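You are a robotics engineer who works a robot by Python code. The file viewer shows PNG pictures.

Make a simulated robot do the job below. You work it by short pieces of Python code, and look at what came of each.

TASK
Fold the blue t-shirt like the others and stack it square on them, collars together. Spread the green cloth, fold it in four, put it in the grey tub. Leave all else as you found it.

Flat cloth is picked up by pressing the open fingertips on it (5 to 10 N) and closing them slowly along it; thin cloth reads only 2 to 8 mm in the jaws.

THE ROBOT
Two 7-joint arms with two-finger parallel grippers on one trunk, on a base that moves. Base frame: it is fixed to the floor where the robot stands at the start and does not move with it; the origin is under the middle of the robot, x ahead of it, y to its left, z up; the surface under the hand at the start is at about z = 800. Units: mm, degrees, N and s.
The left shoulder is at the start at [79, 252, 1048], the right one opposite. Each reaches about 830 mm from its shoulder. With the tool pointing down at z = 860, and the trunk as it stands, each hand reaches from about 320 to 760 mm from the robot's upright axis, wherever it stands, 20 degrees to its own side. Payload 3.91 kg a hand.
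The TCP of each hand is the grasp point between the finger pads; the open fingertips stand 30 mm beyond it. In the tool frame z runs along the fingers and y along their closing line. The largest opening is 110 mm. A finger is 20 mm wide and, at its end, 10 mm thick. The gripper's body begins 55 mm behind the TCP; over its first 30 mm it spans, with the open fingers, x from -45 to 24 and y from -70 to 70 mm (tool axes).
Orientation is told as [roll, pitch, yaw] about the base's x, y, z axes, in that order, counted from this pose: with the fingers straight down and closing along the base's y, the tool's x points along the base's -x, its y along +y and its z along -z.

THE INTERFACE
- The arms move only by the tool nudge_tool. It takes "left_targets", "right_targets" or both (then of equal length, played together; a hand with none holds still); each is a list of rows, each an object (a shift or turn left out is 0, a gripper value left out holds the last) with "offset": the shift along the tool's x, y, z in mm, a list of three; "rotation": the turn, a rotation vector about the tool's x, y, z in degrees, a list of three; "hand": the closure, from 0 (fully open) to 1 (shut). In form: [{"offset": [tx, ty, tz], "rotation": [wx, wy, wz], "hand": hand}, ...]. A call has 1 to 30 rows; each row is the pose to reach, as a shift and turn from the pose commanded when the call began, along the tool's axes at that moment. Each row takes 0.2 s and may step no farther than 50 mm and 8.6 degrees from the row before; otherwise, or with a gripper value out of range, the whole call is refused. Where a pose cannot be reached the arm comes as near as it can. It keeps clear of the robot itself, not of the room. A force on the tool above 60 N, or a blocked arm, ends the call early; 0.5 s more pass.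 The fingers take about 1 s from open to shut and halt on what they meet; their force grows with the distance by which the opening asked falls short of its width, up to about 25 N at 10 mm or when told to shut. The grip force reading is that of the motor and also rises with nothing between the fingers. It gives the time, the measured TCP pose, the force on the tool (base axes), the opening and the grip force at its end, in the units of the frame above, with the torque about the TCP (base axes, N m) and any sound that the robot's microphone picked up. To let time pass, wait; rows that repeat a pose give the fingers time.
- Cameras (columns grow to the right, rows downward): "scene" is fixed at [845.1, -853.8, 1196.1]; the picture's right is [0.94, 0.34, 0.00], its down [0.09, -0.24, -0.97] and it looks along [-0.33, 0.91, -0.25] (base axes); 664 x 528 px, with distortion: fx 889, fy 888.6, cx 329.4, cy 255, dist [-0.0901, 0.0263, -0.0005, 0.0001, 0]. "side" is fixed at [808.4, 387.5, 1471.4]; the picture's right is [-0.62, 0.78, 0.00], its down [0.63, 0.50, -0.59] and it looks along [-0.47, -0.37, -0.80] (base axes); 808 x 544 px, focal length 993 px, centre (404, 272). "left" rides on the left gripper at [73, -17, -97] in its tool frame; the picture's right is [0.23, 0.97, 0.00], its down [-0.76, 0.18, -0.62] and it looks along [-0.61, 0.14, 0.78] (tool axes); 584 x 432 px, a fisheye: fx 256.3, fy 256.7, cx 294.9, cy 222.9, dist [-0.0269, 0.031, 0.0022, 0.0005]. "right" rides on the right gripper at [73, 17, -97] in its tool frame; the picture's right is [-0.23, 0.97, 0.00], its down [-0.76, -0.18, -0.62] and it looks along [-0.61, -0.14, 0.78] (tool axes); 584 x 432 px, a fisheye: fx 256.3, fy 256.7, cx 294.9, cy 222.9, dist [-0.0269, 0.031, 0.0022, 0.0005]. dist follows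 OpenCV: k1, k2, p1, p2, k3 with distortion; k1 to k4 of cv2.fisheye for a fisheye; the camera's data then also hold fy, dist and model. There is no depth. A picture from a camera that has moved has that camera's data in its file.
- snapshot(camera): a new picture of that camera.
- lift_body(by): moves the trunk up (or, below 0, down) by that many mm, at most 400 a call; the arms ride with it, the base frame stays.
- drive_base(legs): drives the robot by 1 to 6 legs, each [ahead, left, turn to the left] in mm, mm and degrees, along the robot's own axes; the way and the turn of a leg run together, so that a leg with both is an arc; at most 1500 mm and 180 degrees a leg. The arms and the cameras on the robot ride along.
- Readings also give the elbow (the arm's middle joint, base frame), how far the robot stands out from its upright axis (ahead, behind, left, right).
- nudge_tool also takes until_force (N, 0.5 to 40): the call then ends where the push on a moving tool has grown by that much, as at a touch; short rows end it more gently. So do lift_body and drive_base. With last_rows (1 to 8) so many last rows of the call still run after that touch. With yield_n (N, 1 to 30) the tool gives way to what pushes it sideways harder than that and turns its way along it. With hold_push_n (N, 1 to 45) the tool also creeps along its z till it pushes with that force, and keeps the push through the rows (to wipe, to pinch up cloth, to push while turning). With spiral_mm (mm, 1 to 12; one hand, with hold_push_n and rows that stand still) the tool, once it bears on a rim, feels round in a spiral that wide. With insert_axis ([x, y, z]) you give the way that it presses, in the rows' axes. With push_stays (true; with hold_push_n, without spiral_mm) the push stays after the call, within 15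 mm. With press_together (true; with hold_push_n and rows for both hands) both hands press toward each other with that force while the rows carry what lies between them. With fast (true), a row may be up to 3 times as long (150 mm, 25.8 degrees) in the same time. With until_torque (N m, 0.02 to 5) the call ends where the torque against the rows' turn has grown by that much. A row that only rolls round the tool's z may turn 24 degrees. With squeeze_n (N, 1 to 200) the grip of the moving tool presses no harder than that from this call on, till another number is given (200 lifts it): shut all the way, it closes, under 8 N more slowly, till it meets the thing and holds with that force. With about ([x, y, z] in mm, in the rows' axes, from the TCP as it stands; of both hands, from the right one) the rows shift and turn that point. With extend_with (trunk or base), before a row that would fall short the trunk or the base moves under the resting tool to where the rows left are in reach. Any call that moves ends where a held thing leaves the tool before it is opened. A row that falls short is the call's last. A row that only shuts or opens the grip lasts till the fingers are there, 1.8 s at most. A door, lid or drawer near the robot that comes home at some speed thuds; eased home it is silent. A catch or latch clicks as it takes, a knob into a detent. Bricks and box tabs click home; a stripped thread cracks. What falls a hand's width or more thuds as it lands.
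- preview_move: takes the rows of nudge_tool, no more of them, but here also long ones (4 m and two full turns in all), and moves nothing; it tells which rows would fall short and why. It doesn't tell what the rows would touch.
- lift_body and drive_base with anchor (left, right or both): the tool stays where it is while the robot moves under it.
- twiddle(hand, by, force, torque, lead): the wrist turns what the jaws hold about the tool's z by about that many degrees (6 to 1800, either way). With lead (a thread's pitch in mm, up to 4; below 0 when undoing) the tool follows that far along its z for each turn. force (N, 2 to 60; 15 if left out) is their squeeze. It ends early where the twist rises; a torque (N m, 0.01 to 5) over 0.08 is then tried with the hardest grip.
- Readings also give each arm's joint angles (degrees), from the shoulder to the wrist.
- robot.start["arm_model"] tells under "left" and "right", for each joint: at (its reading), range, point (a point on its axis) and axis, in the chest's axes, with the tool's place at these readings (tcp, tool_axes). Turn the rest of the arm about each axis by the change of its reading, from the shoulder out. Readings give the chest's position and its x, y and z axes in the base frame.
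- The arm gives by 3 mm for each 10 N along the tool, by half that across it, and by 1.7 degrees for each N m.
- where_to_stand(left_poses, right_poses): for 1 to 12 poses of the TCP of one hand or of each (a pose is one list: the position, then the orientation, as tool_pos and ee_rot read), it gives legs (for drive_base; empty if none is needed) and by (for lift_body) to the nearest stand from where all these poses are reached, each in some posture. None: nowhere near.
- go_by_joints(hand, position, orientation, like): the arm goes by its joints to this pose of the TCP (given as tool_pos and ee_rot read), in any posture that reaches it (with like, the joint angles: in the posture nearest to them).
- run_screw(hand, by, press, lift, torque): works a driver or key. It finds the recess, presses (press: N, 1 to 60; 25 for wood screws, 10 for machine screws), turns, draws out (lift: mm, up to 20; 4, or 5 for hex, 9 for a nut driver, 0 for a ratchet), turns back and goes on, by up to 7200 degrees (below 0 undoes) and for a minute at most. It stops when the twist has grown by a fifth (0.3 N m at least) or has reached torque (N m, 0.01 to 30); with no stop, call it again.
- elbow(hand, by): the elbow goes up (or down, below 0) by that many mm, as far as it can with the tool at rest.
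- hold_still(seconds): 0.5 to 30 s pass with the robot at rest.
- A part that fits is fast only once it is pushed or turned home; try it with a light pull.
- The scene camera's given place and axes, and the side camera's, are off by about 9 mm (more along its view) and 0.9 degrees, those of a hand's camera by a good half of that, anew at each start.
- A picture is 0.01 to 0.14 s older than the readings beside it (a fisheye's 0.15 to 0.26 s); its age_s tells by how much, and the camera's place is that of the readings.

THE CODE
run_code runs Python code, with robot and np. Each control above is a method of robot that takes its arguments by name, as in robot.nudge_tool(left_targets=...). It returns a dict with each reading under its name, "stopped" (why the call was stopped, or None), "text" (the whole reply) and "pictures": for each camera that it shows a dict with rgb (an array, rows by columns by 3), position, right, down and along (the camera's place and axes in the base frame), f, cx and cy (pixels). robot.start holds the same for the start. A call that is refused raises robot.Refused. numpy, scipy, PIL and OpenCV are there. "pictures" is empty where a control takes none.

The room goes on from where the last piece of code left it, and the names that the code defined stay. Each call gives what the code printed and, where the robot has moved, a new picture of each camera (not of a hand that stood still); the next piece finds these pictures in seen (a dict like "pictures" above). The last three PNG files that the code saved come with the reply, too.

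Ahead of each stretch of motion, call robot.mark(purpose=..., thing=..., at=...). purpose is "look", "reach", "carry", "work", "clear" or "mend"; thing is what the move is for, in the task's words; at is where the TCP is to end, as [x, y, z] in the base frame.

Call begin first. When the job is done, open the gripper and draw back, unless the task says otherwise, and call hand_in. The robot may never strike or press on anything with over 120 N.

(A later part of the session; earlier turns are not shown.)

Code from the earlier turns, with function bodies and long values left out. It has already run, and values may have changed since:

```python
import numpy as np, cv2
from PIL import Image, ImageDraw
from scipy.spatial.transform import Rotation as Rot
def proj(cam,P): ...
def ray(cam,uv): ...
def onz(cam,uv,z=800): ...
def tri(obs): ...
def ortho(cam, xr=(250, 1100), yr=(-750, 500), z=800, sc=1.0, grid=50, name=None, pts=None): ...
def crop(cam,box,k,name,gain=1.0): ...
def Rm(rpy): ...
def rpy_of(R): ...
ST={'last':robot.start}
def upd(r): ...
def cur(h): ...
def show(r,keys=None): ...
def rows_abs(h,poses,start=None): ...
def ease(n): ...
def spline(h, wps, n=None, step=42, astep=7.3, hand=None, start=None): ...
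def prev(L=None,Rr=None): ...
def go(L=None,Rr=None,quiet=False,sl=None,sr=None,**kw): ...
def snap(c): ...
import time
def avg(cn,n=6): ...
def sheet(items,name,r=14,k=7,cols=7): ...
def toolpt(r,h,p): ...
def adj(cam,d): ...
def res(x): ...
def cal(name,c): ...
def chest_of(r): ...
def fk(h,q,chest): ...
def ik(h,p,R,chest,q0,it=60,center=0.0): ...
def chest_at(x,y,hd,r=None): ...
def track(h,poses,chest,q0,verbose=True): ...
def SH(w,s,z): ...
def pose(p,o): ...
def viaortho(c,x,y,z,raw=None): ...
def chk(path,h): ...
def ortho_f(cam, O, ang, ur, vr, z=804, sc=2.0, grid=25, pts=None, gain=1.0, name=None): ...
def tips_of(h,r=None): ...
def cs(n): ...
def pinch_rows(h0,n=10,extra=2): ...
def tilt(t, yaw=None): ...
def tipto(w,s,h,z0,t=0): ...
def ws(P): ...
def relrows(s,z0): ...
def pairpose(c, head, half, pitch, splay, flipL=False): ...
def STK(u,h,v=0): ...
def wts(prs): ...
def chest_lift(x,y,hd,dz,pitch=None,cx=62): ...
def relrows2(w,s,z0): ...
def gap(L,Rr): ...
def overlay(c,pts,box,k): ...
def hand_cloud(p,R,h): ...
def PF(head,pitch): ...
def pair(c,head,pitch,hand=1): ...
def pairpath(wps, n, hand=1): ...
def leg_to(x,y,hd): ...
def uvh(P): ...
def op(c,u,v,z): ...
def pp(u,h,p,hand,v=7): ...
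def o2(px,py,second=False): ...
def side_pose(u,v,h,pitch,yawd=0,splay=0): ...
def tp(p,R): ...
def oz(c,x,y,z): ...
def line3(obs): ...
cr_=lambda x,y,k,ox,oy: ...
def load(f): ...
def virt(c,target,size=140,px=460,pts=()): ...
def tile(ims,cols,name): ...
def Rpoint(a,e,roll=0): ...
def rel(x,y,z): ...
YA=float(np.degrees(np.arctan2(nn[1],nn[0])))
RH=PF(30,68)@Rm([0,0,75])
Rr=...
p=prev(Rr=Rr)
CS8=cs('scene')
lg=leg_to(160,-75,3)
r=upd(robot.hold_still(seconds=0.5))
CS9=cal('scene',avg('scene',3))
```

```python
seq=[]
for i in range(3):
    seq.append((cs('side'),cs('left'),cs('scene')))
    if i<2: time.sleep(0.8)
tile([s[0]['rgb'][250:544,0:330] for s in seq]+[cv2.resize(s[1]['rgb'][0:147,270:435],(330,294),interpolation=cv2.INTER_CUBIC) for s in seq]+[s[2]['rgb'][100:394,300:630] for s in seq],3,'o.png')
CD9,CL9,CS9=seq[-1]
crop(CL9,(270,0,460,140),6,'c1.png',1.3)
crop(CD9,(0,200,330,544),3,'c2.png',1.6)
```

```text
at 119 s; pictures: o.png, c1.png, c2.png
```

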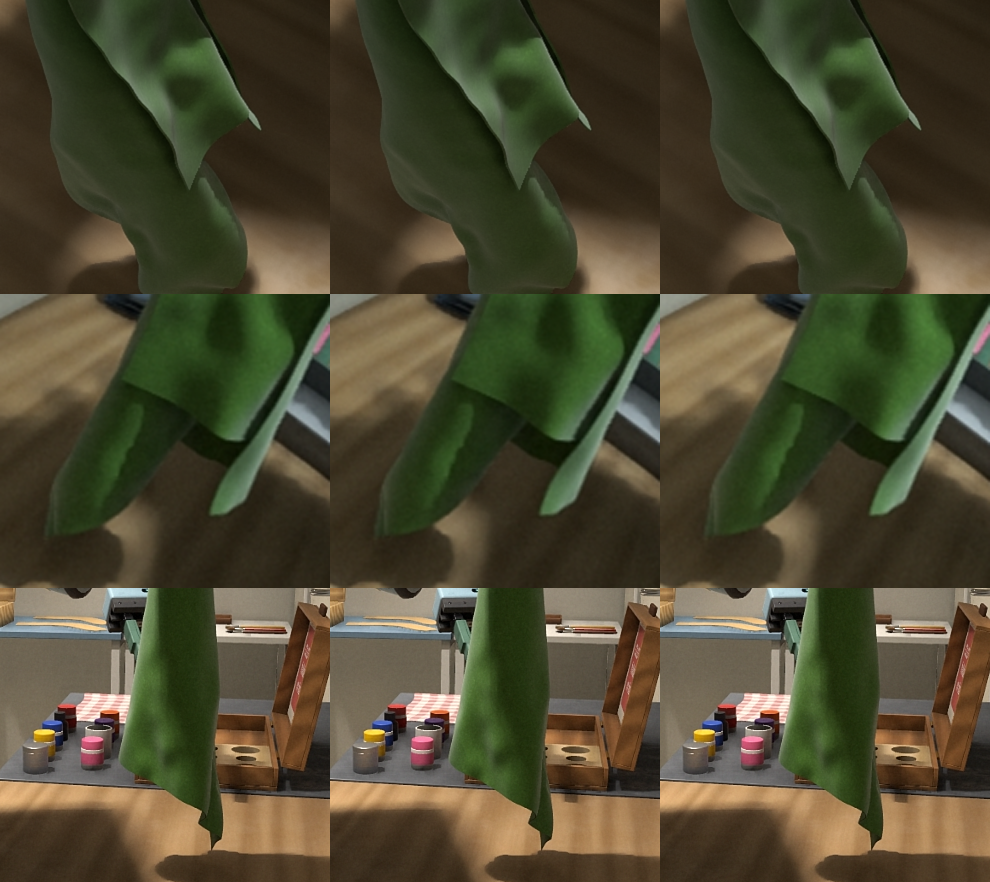

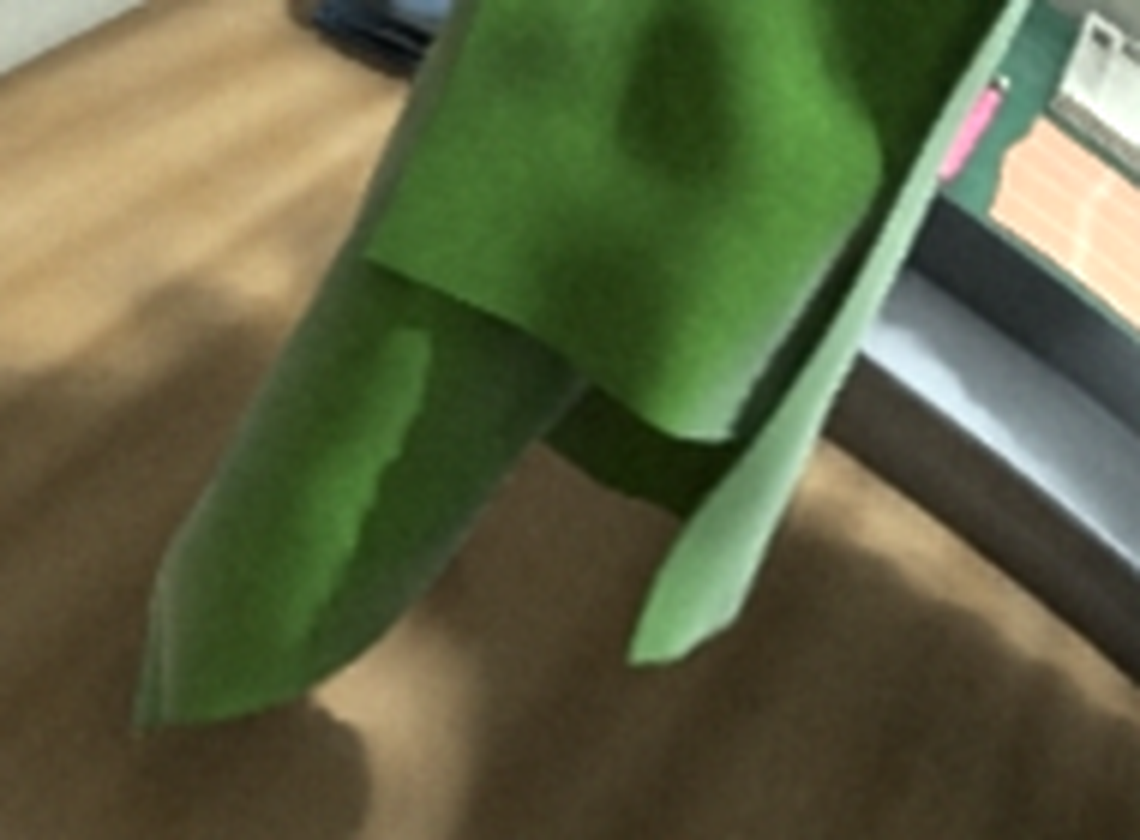

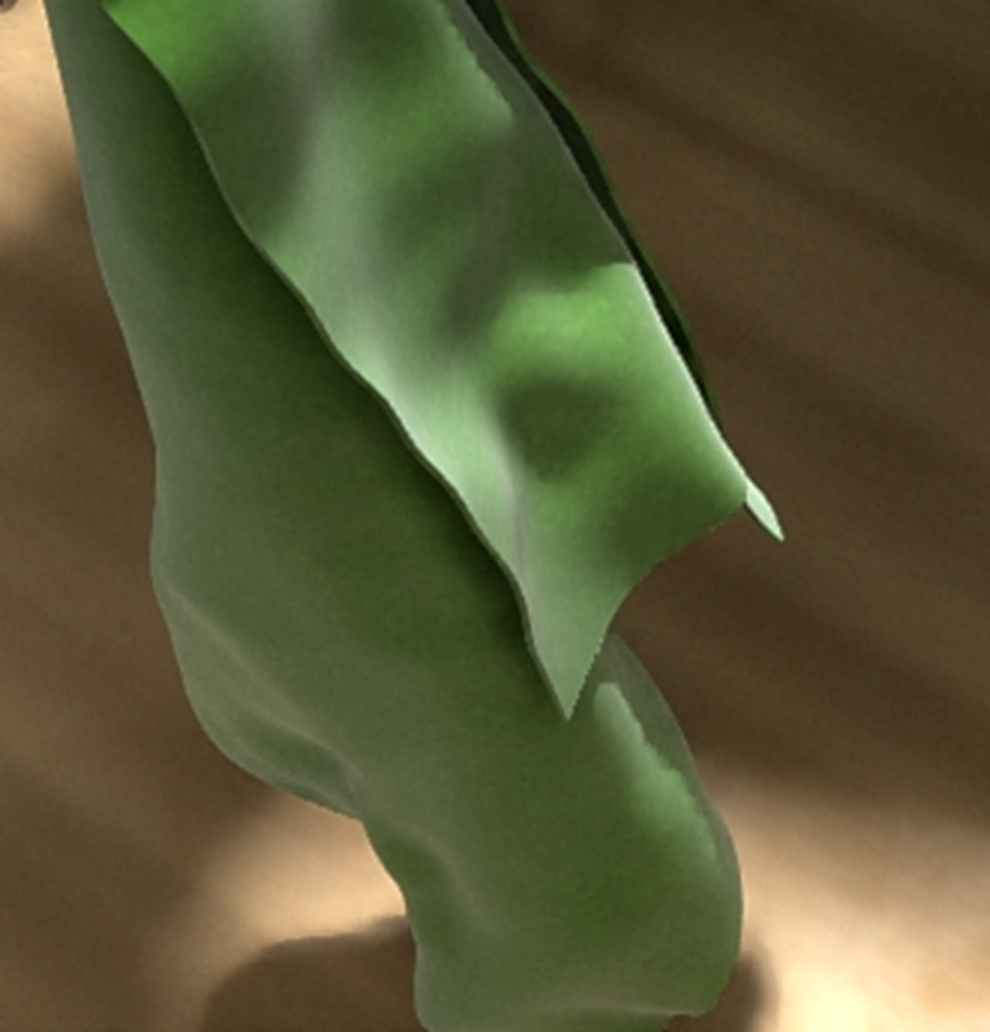

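```python
dl=lambda x,y:cr_(x,y,6,270,0); dd=lambda x,y:cr_(x,y,3,0,200)
P1,e=tri([(CD9,dd(568,718)),(CL9,dl(365,259))]); print('P1',P1.round(1),np.round(e,1))
P2,e=tri([(CD9,dd(783,541)),(CL9,dl(630,663))]); print('P2',P2.round(1),np.round(e,1))
print('fold end',tri([(CD9,dd(745,505)),(CL9,dl(690,438))]))
print('bottom',tri([(CS9,(512,361)),(CL9,dl(135,730))]))
tipR=toolpt(ST['last'],'right',[0,0,30]); print(tipR,np.linalg.norm(P1-tipR),np.linalg.norm(P2-tipR))
for nm,P in (('P1',P1),('P2',P2)): print(nm,proj(CS9,P),proj(CS8,P))
print('P1 edge up',line3([(CD9,dd(568,718),dd(525,625)),(CL9,dl(365,259),dl(415,150))]))
print('P1 edge low',line3([(CD9,dd(568,718),dd(615,610)),(CL9,dl(365,259),dl(530,330))]))
print('scene left bulge',[ (CS9['position']+ray(CS9,(419,274))*(y-CS9['position'][1])/ray(CS9,(419,274))[1]).round() for y in (50,100,150)])
crop(CS9,(400,130,560,380),5,'c1.png',1.4)
```

```text
P1 [696.3 150.3 999.4] [0.9 0.9]
P2 [625.9 126.6 940.1] [1.1 1.1]
fold end (array([640.94518689, 141.41860982, 997.53778175]), [np.float64(4.801237878735048), np.float64(4.801237878735159)])
bottom (array([721.61009982, 123.83361532, 818.48198669]), [np.float64(0.4972694570183652), np.float64(0.4972694570182784)])
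[ 694.77414488   89.282712   1271.82132561] 279.188560468469 340.81845093411175
P1 [499.76873826 202.59730847] [499.76873826 202.59730847]
P2 [434.04731557 252.88755177] [434.04731557 252.88755177]
P1 edge up (array([-0.01129162, -0.09641722,  0.99527696]), array([1.30963745, 0.53371317]))
P1 edge low (array([-0.90575769, -0.41844234, -0.06714916]), array([1.33287966, 0.47268573]))
scene left bulge [array([627.,  50., 935.]), array([615., 100., 921.]), array([603., 150., 906.])]
at 119 s; pictures: c1.png
```

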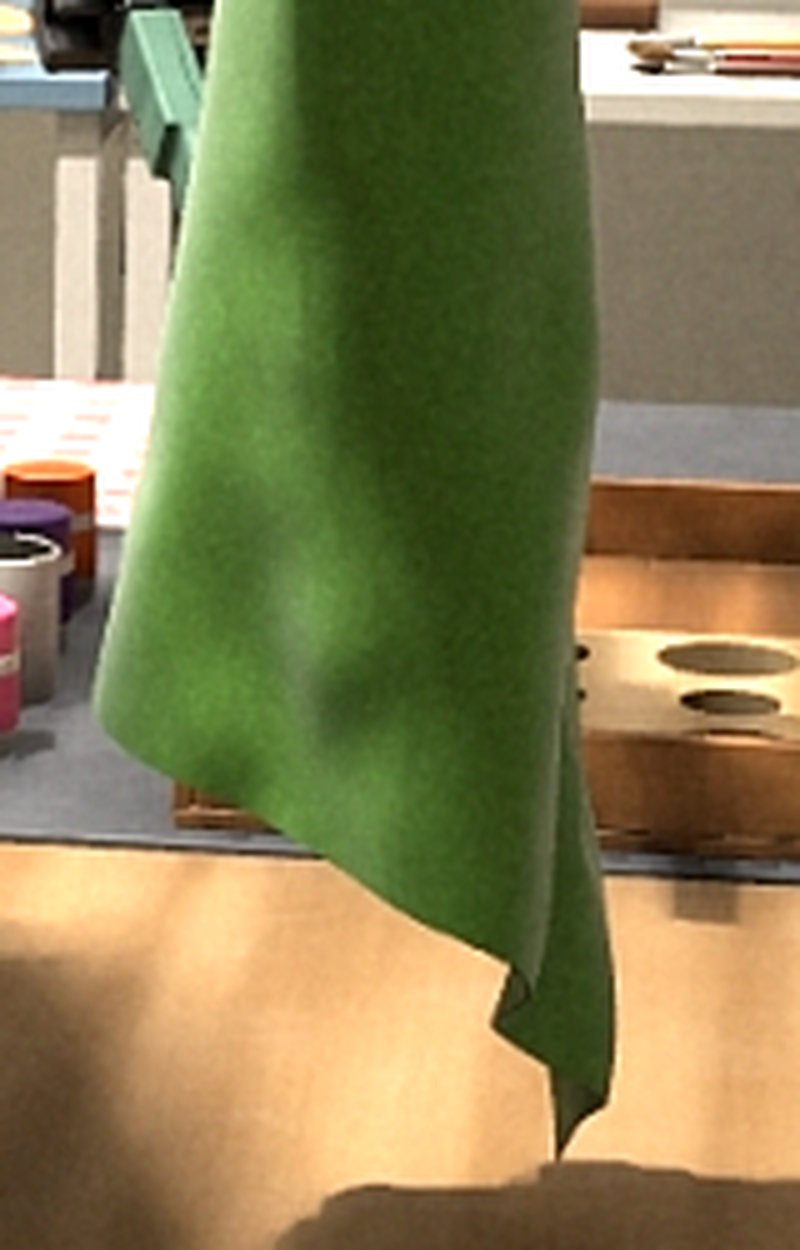

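```python
RG=Rpoint(-95,18)
gp=P2+20*RG[:,2]+11*RG[:,0]
HP=1-40/110
L=spline('left',[tp(gp-62*RG[:,2],RG)],n=7,hand=HP)
chk(L,'left'); p=prev(L)
r=ST['last']; track('left',L[-1:]+[tp(gp,RG)],chest_of(r),r['left_joint angles'])
if 'every row' in p['text']:
    robot.mark(purpose='reach',thing='green cloth',at=[float(v) for v in tp(gp,RG)[0]])
    r=go(L)
    CL10=cs('left'); CD10=cs('side')
    im=overlay(CL10,np.array([P2,gp]),(200,20,400,220),5); Image.fromarray(im).save('c1.png')
    crop(CD10,(150,280,480,544),3,'c2.png',1.6)
```

```text
left rows 7 max step 23.1 6.6
every row is in reach
left [632. 191. 973.] q [ 91.  62. -78.  90. -27.  69. -93.] err 0.0 0.0 elbow [ 359.  469. 1084.] wrist [ 647.  371. 1031.]
left [626. 133. 954.] q [ 90.  58. -79.  95. -30.  60. -91.] err 0.0 0.0 elbow [ 375.  456. 1071.] wrist [ 642.  313. 1012.]
t 121.2 stopped: None
  left [631.3, 191.8, 973.0] [0.0, 72.1, 85.1] F [-0.1, -0.6, -0.7] open 39.9 gf 0.2 J [90.1, 61.7, -75.7, 89.7, -27.8, 69.3, -92.1] el [358.0, 468.9, 1081.0]
  right [673.2, 71.9, 1283.4] [-67.0, -13.8, 125.1] F [0.2, 0.1, -0.2] open 2.4 gf 11.4 J [131.7, 10.1, -72.1, 98.8, 53.6, -68.0, -15.6] el [550.0, -335.0, 1254.9]
  base [157.9, -76.2, 3.1] chest [200.6, -71.7, 1160.5] trunk [-414.0, 100.0] out [560.0, 280.0, 600.0, 340.0]
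at 121 s; pictures: scene, left, side, c1.png, c2.png
```

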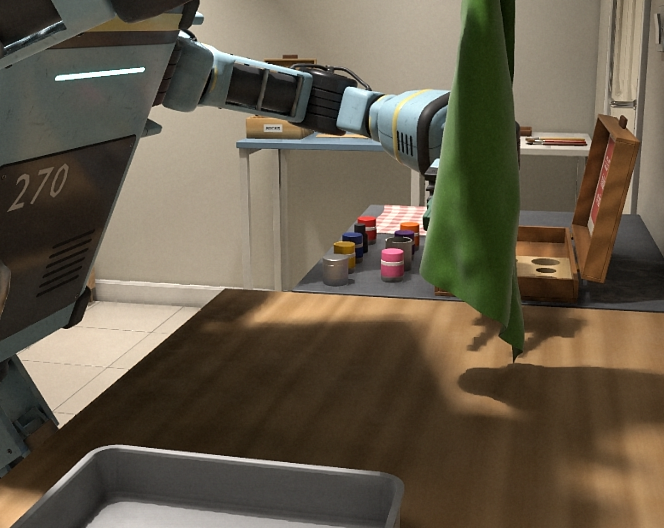

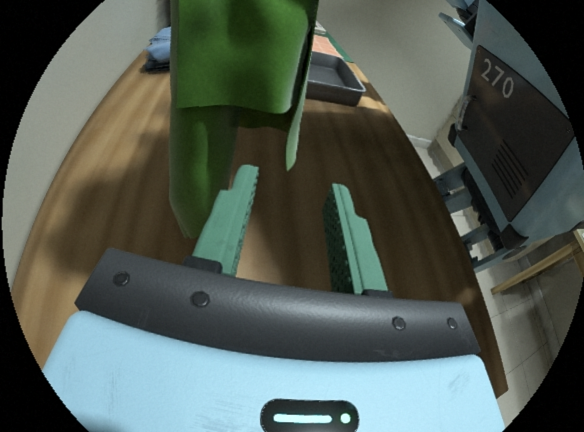

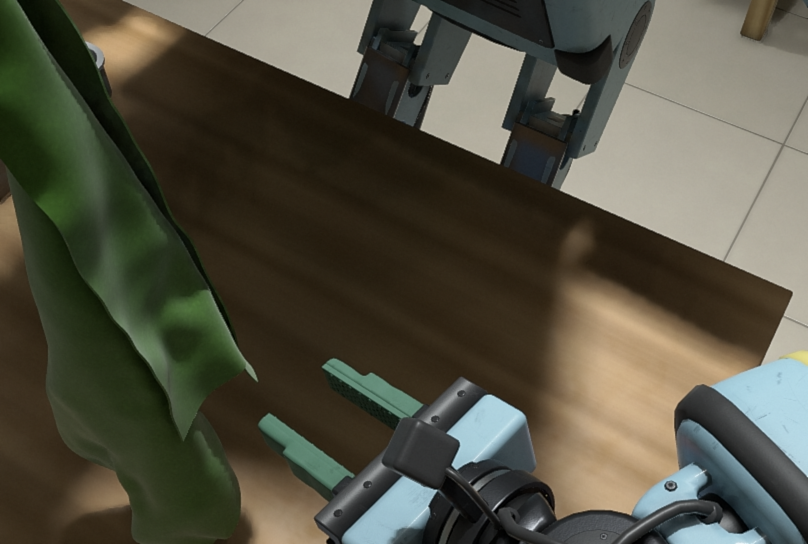

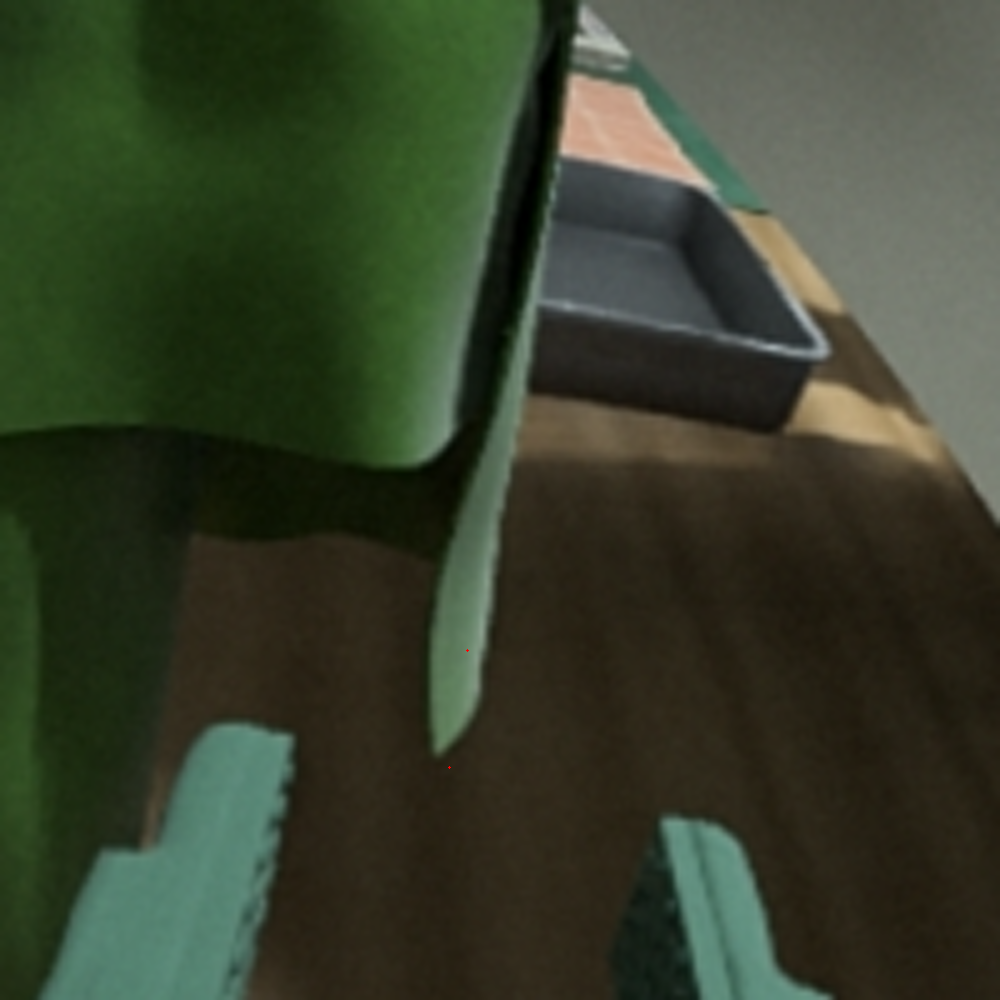

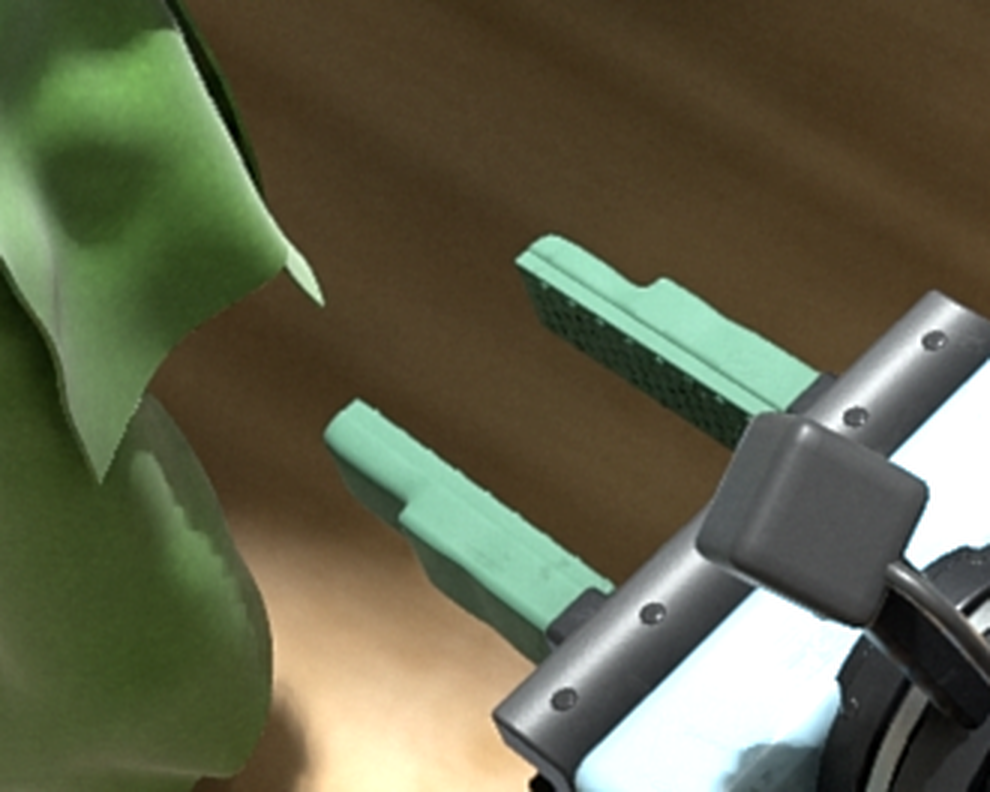

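```python
P2n,e=tri([(CD10,cr_(324,306,3,150,280)),(CL10,cr_(438,756,5,200,20))]); print(P2n,e)
gp=P2n+21*RG[:,2]+11*RG[:,0]+np.array([-1.5,0,0])
L=spline('left',[tp(gp,RG)],n=4,hand=HP)+[tp(gp,RG)+(1.0,)]*2
robot.mark(purpose='reach',thing='green cloth',at=[float(v) for v in L[-1][0]])
r=go(L)
crop(snap('left'),(200,60,400,260),4,'c1.png',1.3)
```

```text
[628.76807808 127.30195708 942.13197349] [np.float64(0.8398526566578021), np.float64(0.839852656657867)]
t 123.3 stopped: None
  left [627.8, 133.3, 955.3] [0.2, 72.1, 85.3] F [-0.1, -0.7, -0.8] open 1.8 gf 25.1 J [88.1, 57.5, -76.3, 94.6, -31.1, 60.5, -89.3] el [374.0, 456.1, 1065.1]
  right [673.5, 71.7, 1283.3] [-67.0, -13.8, 125.1] F [0.2, 0.0, -0.2] open 2.4 gf 11.0 J [131.7, 10.1, -72.1, 98.8, 53.6, -68.0, -15.6] el [550.0, -335.0, 1254.9]
  base [157.9, -76.2, 3.1] chest [200.8, -71.8, 1160.5] trunk [-414.0, 100.0] out [550.0, 280.0, 590.0, 340.0]
at 123 s; pictures: scene, left, side, c1.png
```

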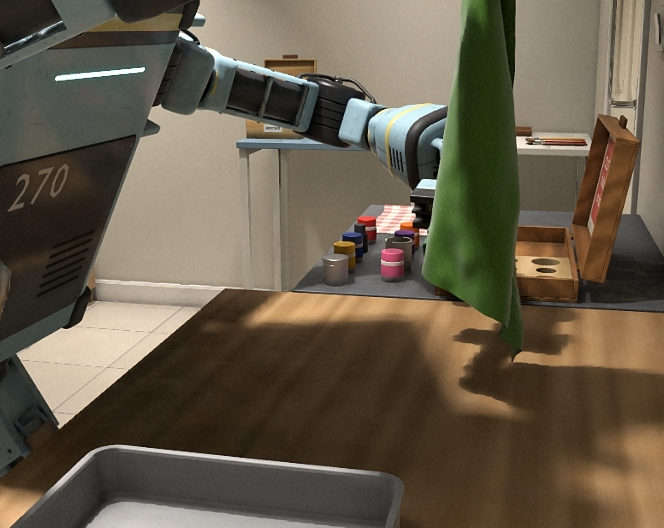

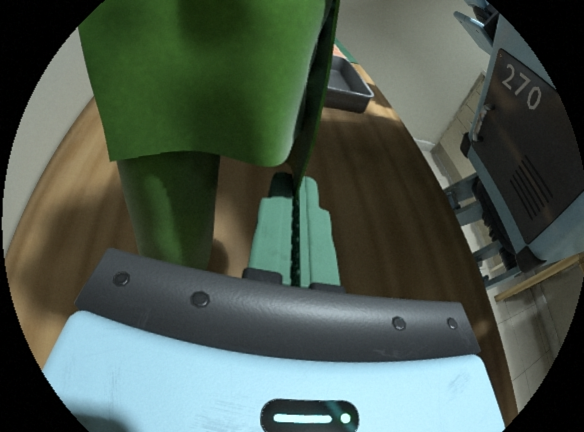

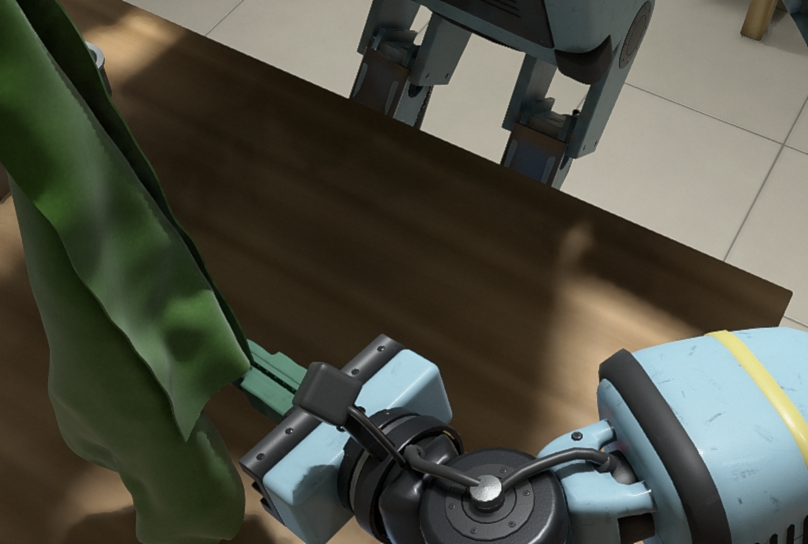

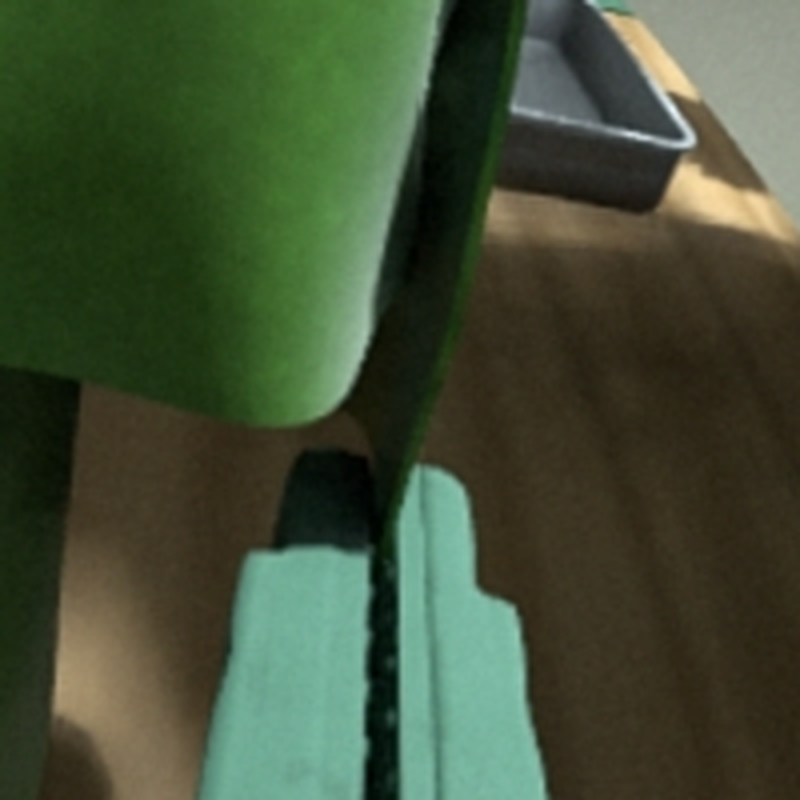

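```python
from scipy.spatial.transform import Slerp
GA=7.3; gu=np.array([np.cos(np.radians(GA)),np.sin(np.radians(GA)),0]); gv=np.array([-gu[1],gu[0],0])
def two(c,half,pitch,splay=8,head=GA,hand=1,dz=0):
    F=PF(head,pitch); l=F[:,1]; out=[]
    for sg in (1,-1):
        R=F@Rot.from_euler('x',-sg*splay,degrees=True).as_matrix()@Rm([0,0,90])
        out.append((np.asarray(c,float)+sg*half*l+np.array([0,0,dz if sg<0 else 0])-30*R[:,2],R,hand))
    return out
r=ST['last']; tl=toolpt(r,'left',[0,0,30]); tr=toolpt(r,'right',[0,0,30]); m0=(tl+tr)/2; d0=tl-tr; D0=np.linalg.norm(d0); print(D0)
m1=np.array([775,20,1135.]); fin=two(m1,157,38,12); print(fin[0][1][:,2],fin[1][1][:,2])
ax=np.cross(d0/D0,gv); ang=np.arccos(d0@gv/D0); ax/=np.linalg.norm(ax)
sl=Slerp([0,1],Rot.from_matrix([cur('left')[1],fin[0][1]])); sr=Slerp([0,1],Rot.from_matrix([cur('right')[1],fin[1][1]]))
L=[];Rr=[]
for e in ease(16):
    e=min(e,1); dv=Rot.from_rotvec(ax*ang*e).apply(d0/D0)*(D0+(314-D0)*e-22*np.sin(np.pi*e)); m=m0+(m1-m0)*e+np.array([0,0,22*np.sin(np.pi*e)])
    L.append(tp(m+dv/2,sl(e).as_matrix())+(1,)); Rr.append(tp(m-dv/2,sr(e).as_matrix())+(1,))
chk(L,'left');chk(Rr,'right'); p=prev(L,Rr)
track('left',L[3::4],chest_of(r),r['left_joint angles']); track('right',Rr[3::4],chest_of(r),r['right_joint angles'])
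if 'every row' in p['text']:
    robot.mark(purpose='work',thing='green cloth',at=[float(v) for v in L[-1][0]])
    r=go(L,Rr)
```

```text
333.4266650452324
[ 0.62374478 -0.12970715 -0.77079083] [ 0.57090835  0.28274575 -0.77079083]
left rows 16 max step 18.3 5.1
right rows 16 max step 21.5 2.1
every row is in reach
left [ 648.  165. 1005.] q [101.  63. -79. 101. -45.  56. -75.] err 0.0 0.0 elbow [ 360.  474. 1113.] wrist [ 631.  326. 1105.]
left [ 675.  185. 1066.] q [116.  64. -82. 106. -66.  58. -57.] err 0.0 0.0 elbow [ 363.  475. 1157.] wrist [ 618.  308. 1200.]
left [ 707.  190. 1118.] q [127.  58. -85. 106. -86.  65. -41.] err 0.0 0.0 elbow [ 387.  458. 1196.] wrist [ 613.  261. 1268.]
left [ 736.  180. 1158.] q [ 134.   50.  -88.  104. -100.   73.  -32.] err 0.0 0.0 elbow [ 417.  427. 1231.] wrist [ 618.  204. 1305.]
right [ 703.    3. 1285.] q [132.  18. -71.  99.  64. -71. -23.] err 0.0 0.0 elbow [ 545. -382. 1256.] wrist [ 572.  -99. 1376.]
right [ 733.  -63. 1262.] q [131.  25. -71.  97.  71. -75. -29.] err 0.0 0.0 elbow [ 538. -421. 1246.] wrist [ 606. -149. 1375.]
right [ 759. -115. 1213.] q [128.  30. -73.  96.  74. -77. -33.] err 0.0 0.0 elbow [ 534. -447. 1226.] wrist [ 641. -184. 1345.]
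right [ 778. -144. 1158.] q [124.  32. -76.  95.  74. -78. -35.] err 0.1 0.0 elbow [ 534. -457. 1206.] wrist [ 669. -198. 1304.]
t 127.6 stopped: None
  left [736.7, 178.4, 1158.0] [-38.8, 9.5, 89.8] F [-1.1, 0.1, -1.1] open 1.8 gf 25.0 J [133.7, 49.4, -87.8, 104.3, -100.7, 72.6, -31.9] el [418.0, 426.0, 1230.1]
  right [777.5, -144.0, 1157.9] [-38.8, -9.5, 104.5] F [0.0, -0.1, -0.2] open 2.4 gf 11.3 J [123.1, 31.7, -74.6, 94.7, 72.6, -78.4, -34.4] el [535.1, -455.9, 1201.1]
  base [157.9, -76.2, 3.1] chest [200.6, -71.9, 1161.1] trunk [-414.0, 100.0] out [640.0, 280.0, 560.0, 480.0]
at 128 s; pictures: scene, right, left, side
```

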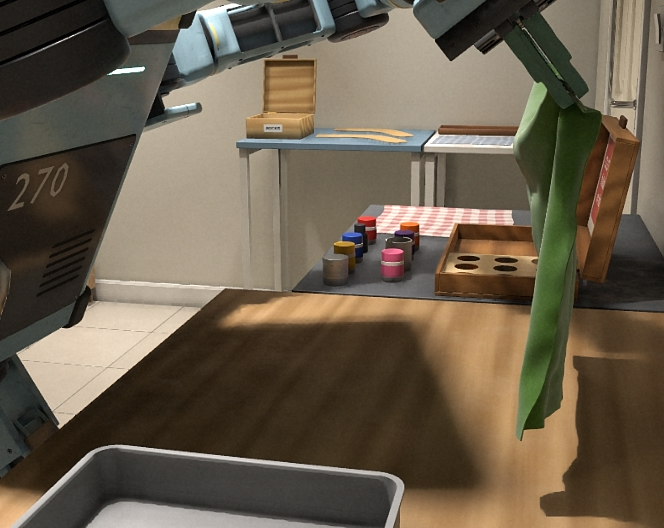

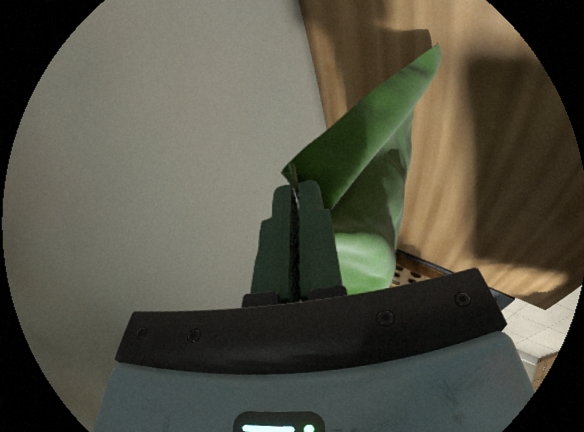

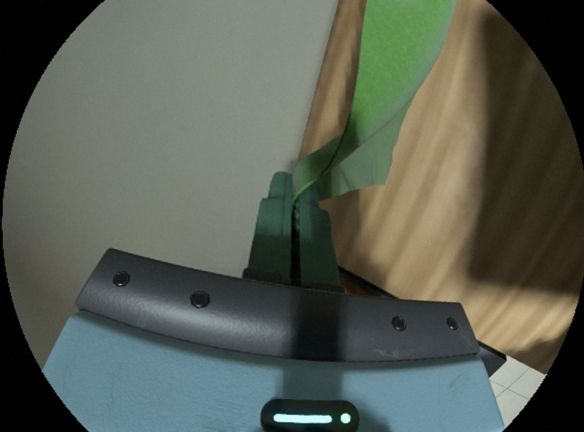

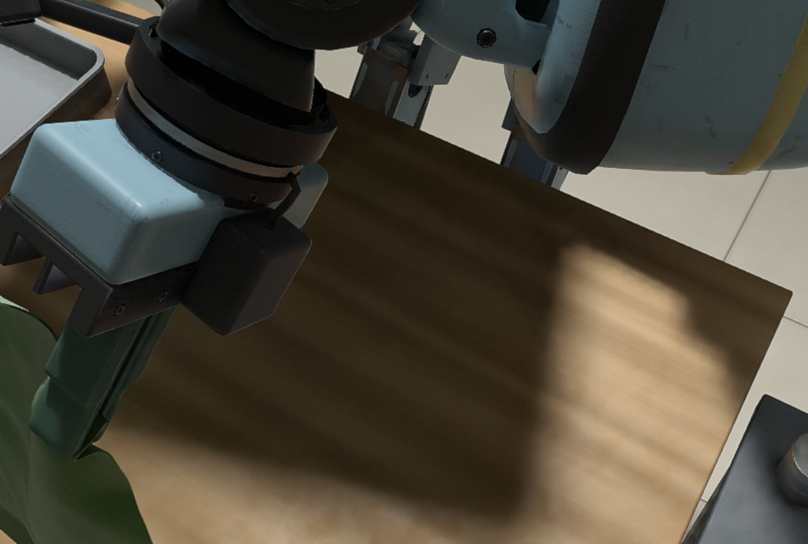

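```python
seq=[two(m1+np.array([3*i,0,-3*i]),157+8*i/3,38,12) for i in (1,2,3)]
robot.mark(purpose='work',thing='green cloth',at=[float(v) for v in seq[-1][0][0]])
r=go([s[0] for s in seq],[s[1] for s in seq])
c=cs('scene'); cr=cs('right'); cl=cs('left')
crop(c,(480,40,640,460),3,'c1.png',1.3)
crop(cr,(250,20,470,290),4,'c2.png',1.3)
crop(cl,(250,0,470,270),4,'c3.png',1.3)
```

```text
t 129.5 stopped: None
  left [744.0, 186.5, 1149.2] [-38.6, 9.1, 89.9] F [-1.1, -0.1, -0.9] open 1.8 gf 25.4 J [132.7, 49.7, -88.2, 103.0, -101.2, 71.8, -33.6] el [417.9, 428.0, 1225.1]
  right [788.1, -152.7, 1149.3] [-38.3, -9.4, 105.0] F [0.1, 0.2, -0.2] open 2.4 gf 11.9 J [122.0, 32.3, -74.7, 93.0, 72.9, -77.3, -37.1] el [533.9, -458.8, 1196.2]
  base [157.9, -76.2, 3.1] chest [200.7, -71.9, 1161.1] trunk [-414.0, 100.0] out [650.0, 280.0, 560.0, 480.0]
at 131 s; pictures: scene, right, left, side, c1.png, c2.png, c3.png
```

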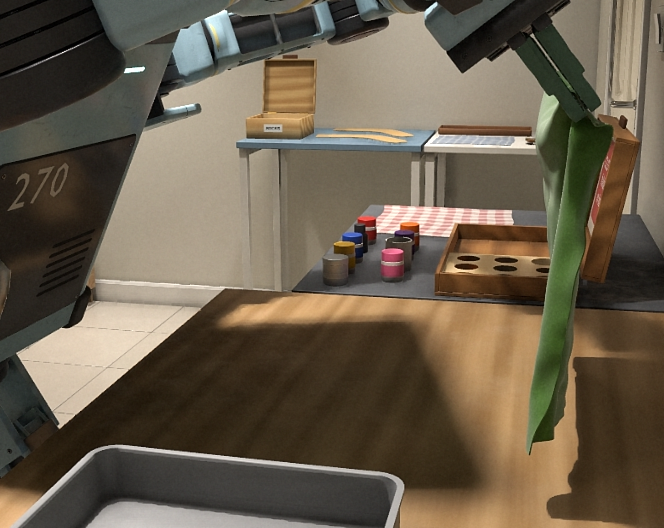

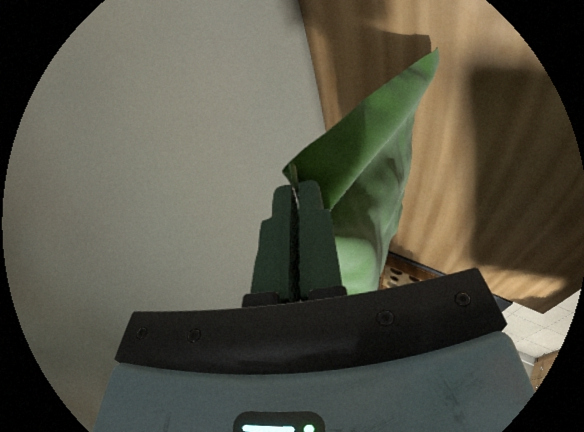

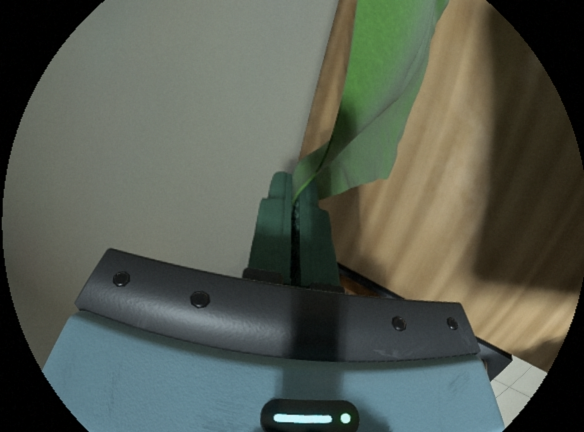

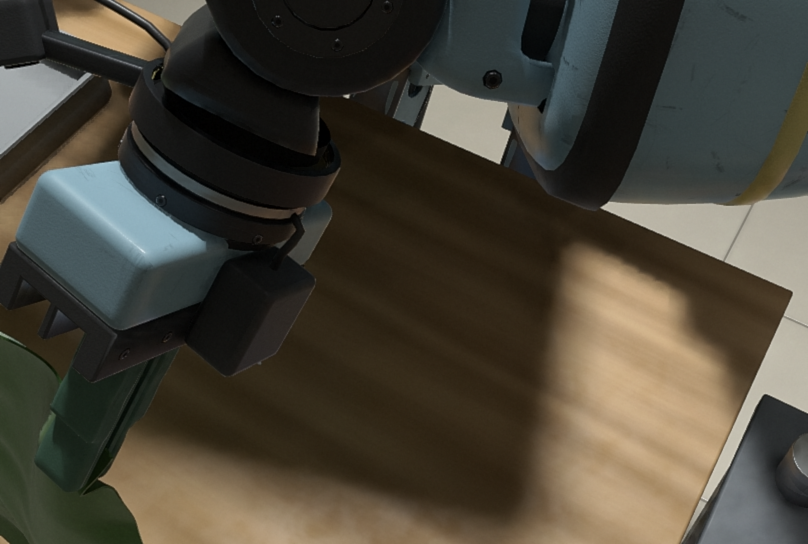

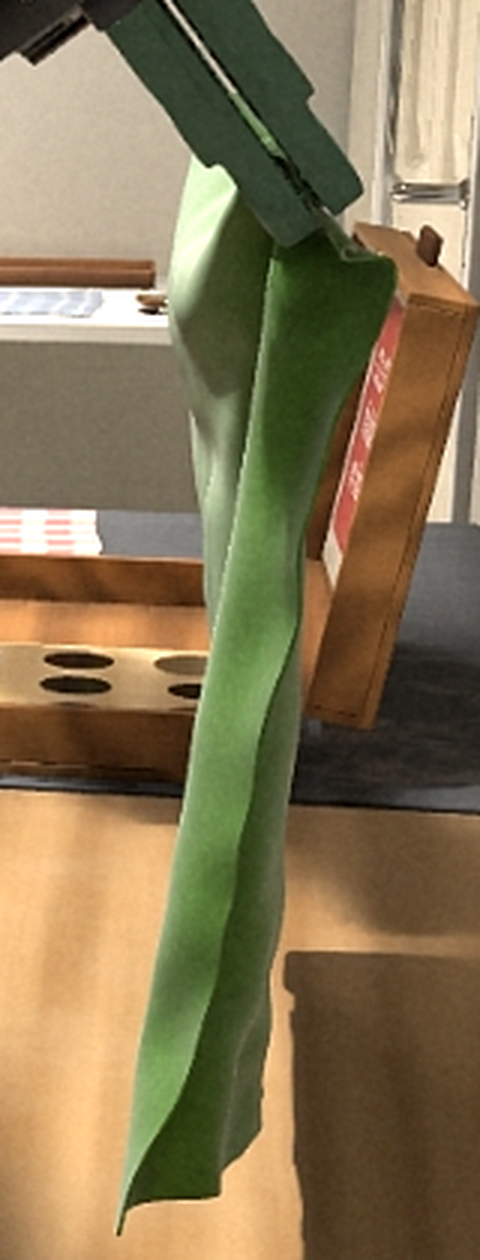

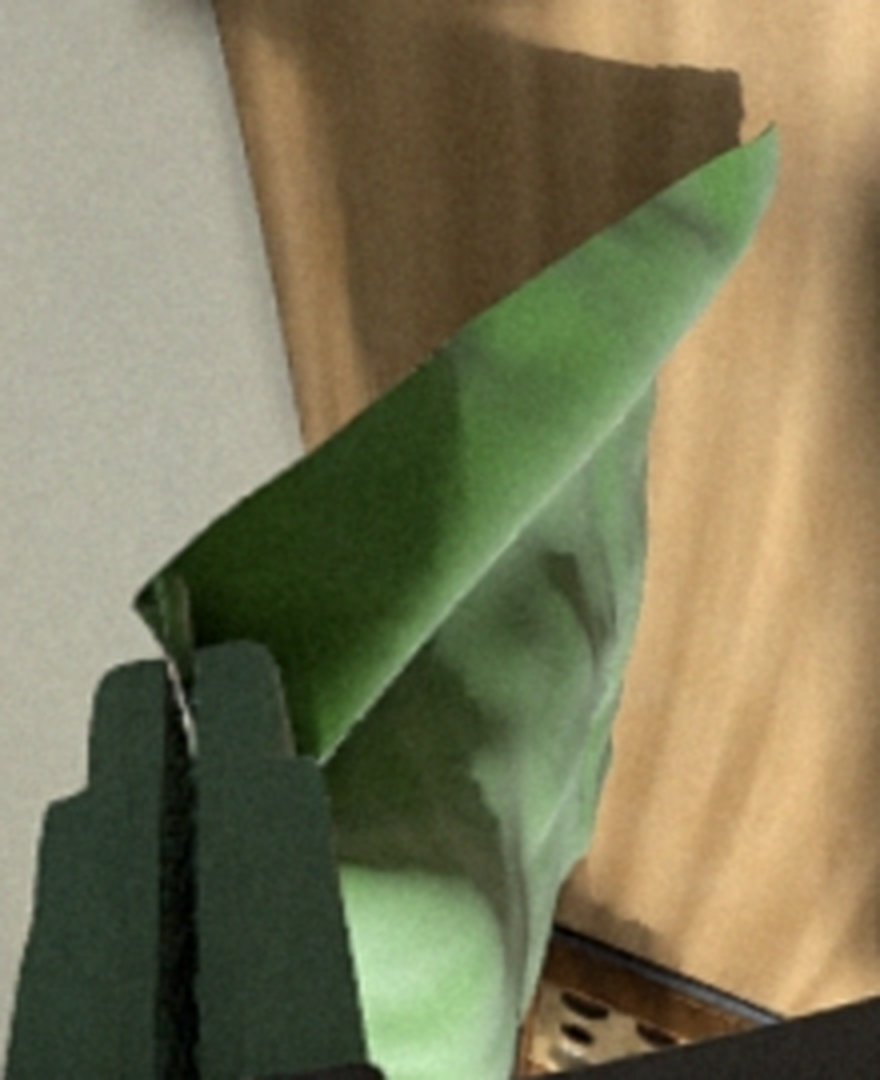

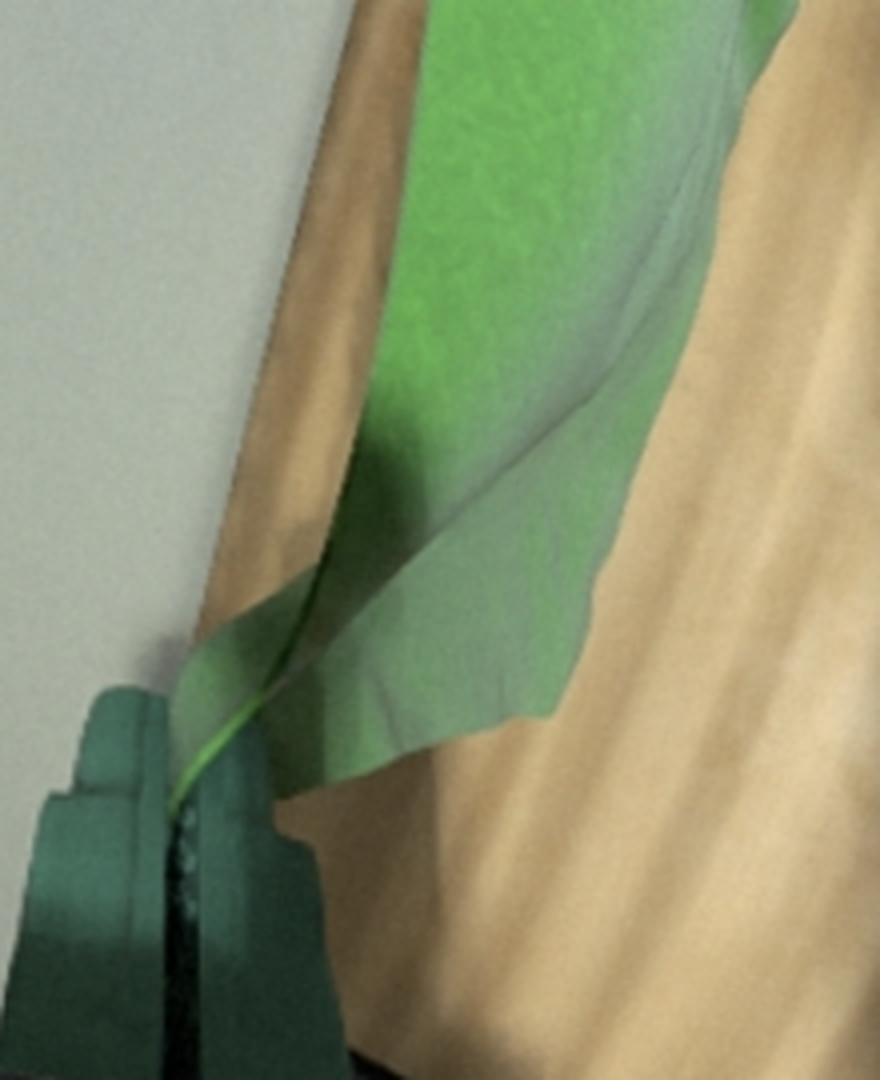

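```python
BR,e=tri([(c,cr_(120,1233,3,480,40)),(cr,cr_(772,124,4,250,20))]); print(BR.round(),e)
BL,e=tri([(c,cr_(262,1128,3,480,40)),(cl,cr_(553,715,4,250,0))]); print(BL.round(),e)
r=ST['last']; m=(toolpt(r,'left',[0,0,30])+toolpt(r,'right',[0,0,30]))/2; print(m)
def path2(wps,n,hand=1,head=GA):
    # wps: (centre xyz, half, pitch, splay)
    from scipy.interpolate import PchipInterpolator
    A=np.array([list(w[0])+list(w[1:]) for w in wps],float)
    d=[max(np.linalg.norm(A[i+1,:3]-A[i,:3])/30,np.linalg.norm(A[i+1,4:]-A[i,4:])/6,0.05) for i in range(len(A)-1)]
    t=np.concatenate([[0],np.cumsum(d)]); f=PchipInterpolator(t,A)
    ps=[two(v[:3],v[3],v[4],v[5],v[6] if len(v)>6 else head,hand,v[7] if len(v)>7 else 0) for v in f(ease(n)*t[-1])]
    return [p[0] for p in ps],[p[1] for p in ps]
GO=np.array([m[0],m[1],800.])
def GP(u,h,v=0): return GO+u*gu+v*gv+np.array([0,0,h])
H0=m[2]-800; print(H0)
```

```text
[ 771. -173.  853.] [np.float64(0.777041265805343), np.float64(0.7770412658054286)]
[785. 235. 711.] [np.float64(3.7613080916323502), np.float64(3.7613080916324084)]
[ 783.8872429    19.29287626 1126.06116063]
326.0611606253042
at 131 s; pictures: none, as the robot has not moved
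```

```python
wps=[(GP(0,H0),165,38,12),(GP(40,305,14),168,38,12),(GP(52,287,20),169,38,12),(GP(30,268,24),170,38,12),(GP(-30,220,25),170,36,11),(GP(-125,128,25),170,32,10),(GP(-210,48,25),170,28,9),(GP(-250,19,25),170,27,8),(GP(-270,11,25),170,27,8)]
L,Rr=path2(wps,26); chk(L,'left');chk(Rr,'right'); p=prev(L,Rr)
track('left',L[-1:],chest_of(r),r['left_joint angles']); track('right',Rr[-1:],chest_of(r),r['right_joint angles'])
if 'every row' in p['text']:
    robot.mark(purpose='work',thing='green cloth',at=[float(v) for v in L[-1][0]])
    r=go(L,Rr)
    a=ortho_f(cs('side'),GO,GA,(-330,80),(-220,270),z=803,sc=1.5,gain=1.5); b=ortho_f(cs('scene'),GO,GA,(-330,80),(-220,270),z=803,sc=1.5,gain=1.3)
    Image.fromarray(np.hstack([a,b])).save('o.png')
```

```text
left rows 26 max step 21.2 0.8
right rows 26 max step 21.2 0.8
left hand would fall short: row 24, 25, 26 (row 24: joint 4 at its end (1 is at the shoulder); short by 17.0 mm and 0.0 degrees; the last pose is in reach with the trunk moved by 50.0 mm; with extend_with the robot looks for a place from which the rows are in reach)
left [477. 181. 837.] q [  99.   66. -112.  141. -148.   64.    2.] err 28.1 4.1 elbow [ 340.  481. 1097.] wrist [424. 203. 994.]
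right [ 522. -165.  837.] q [ 90.  41. -99. 139.  30. -83.   6.] err 0.0 0.0 elbow [ 485. -506. 1032.] wrist [ 440. -202. 1005.]
at 131 s; pictures: scene, side
```

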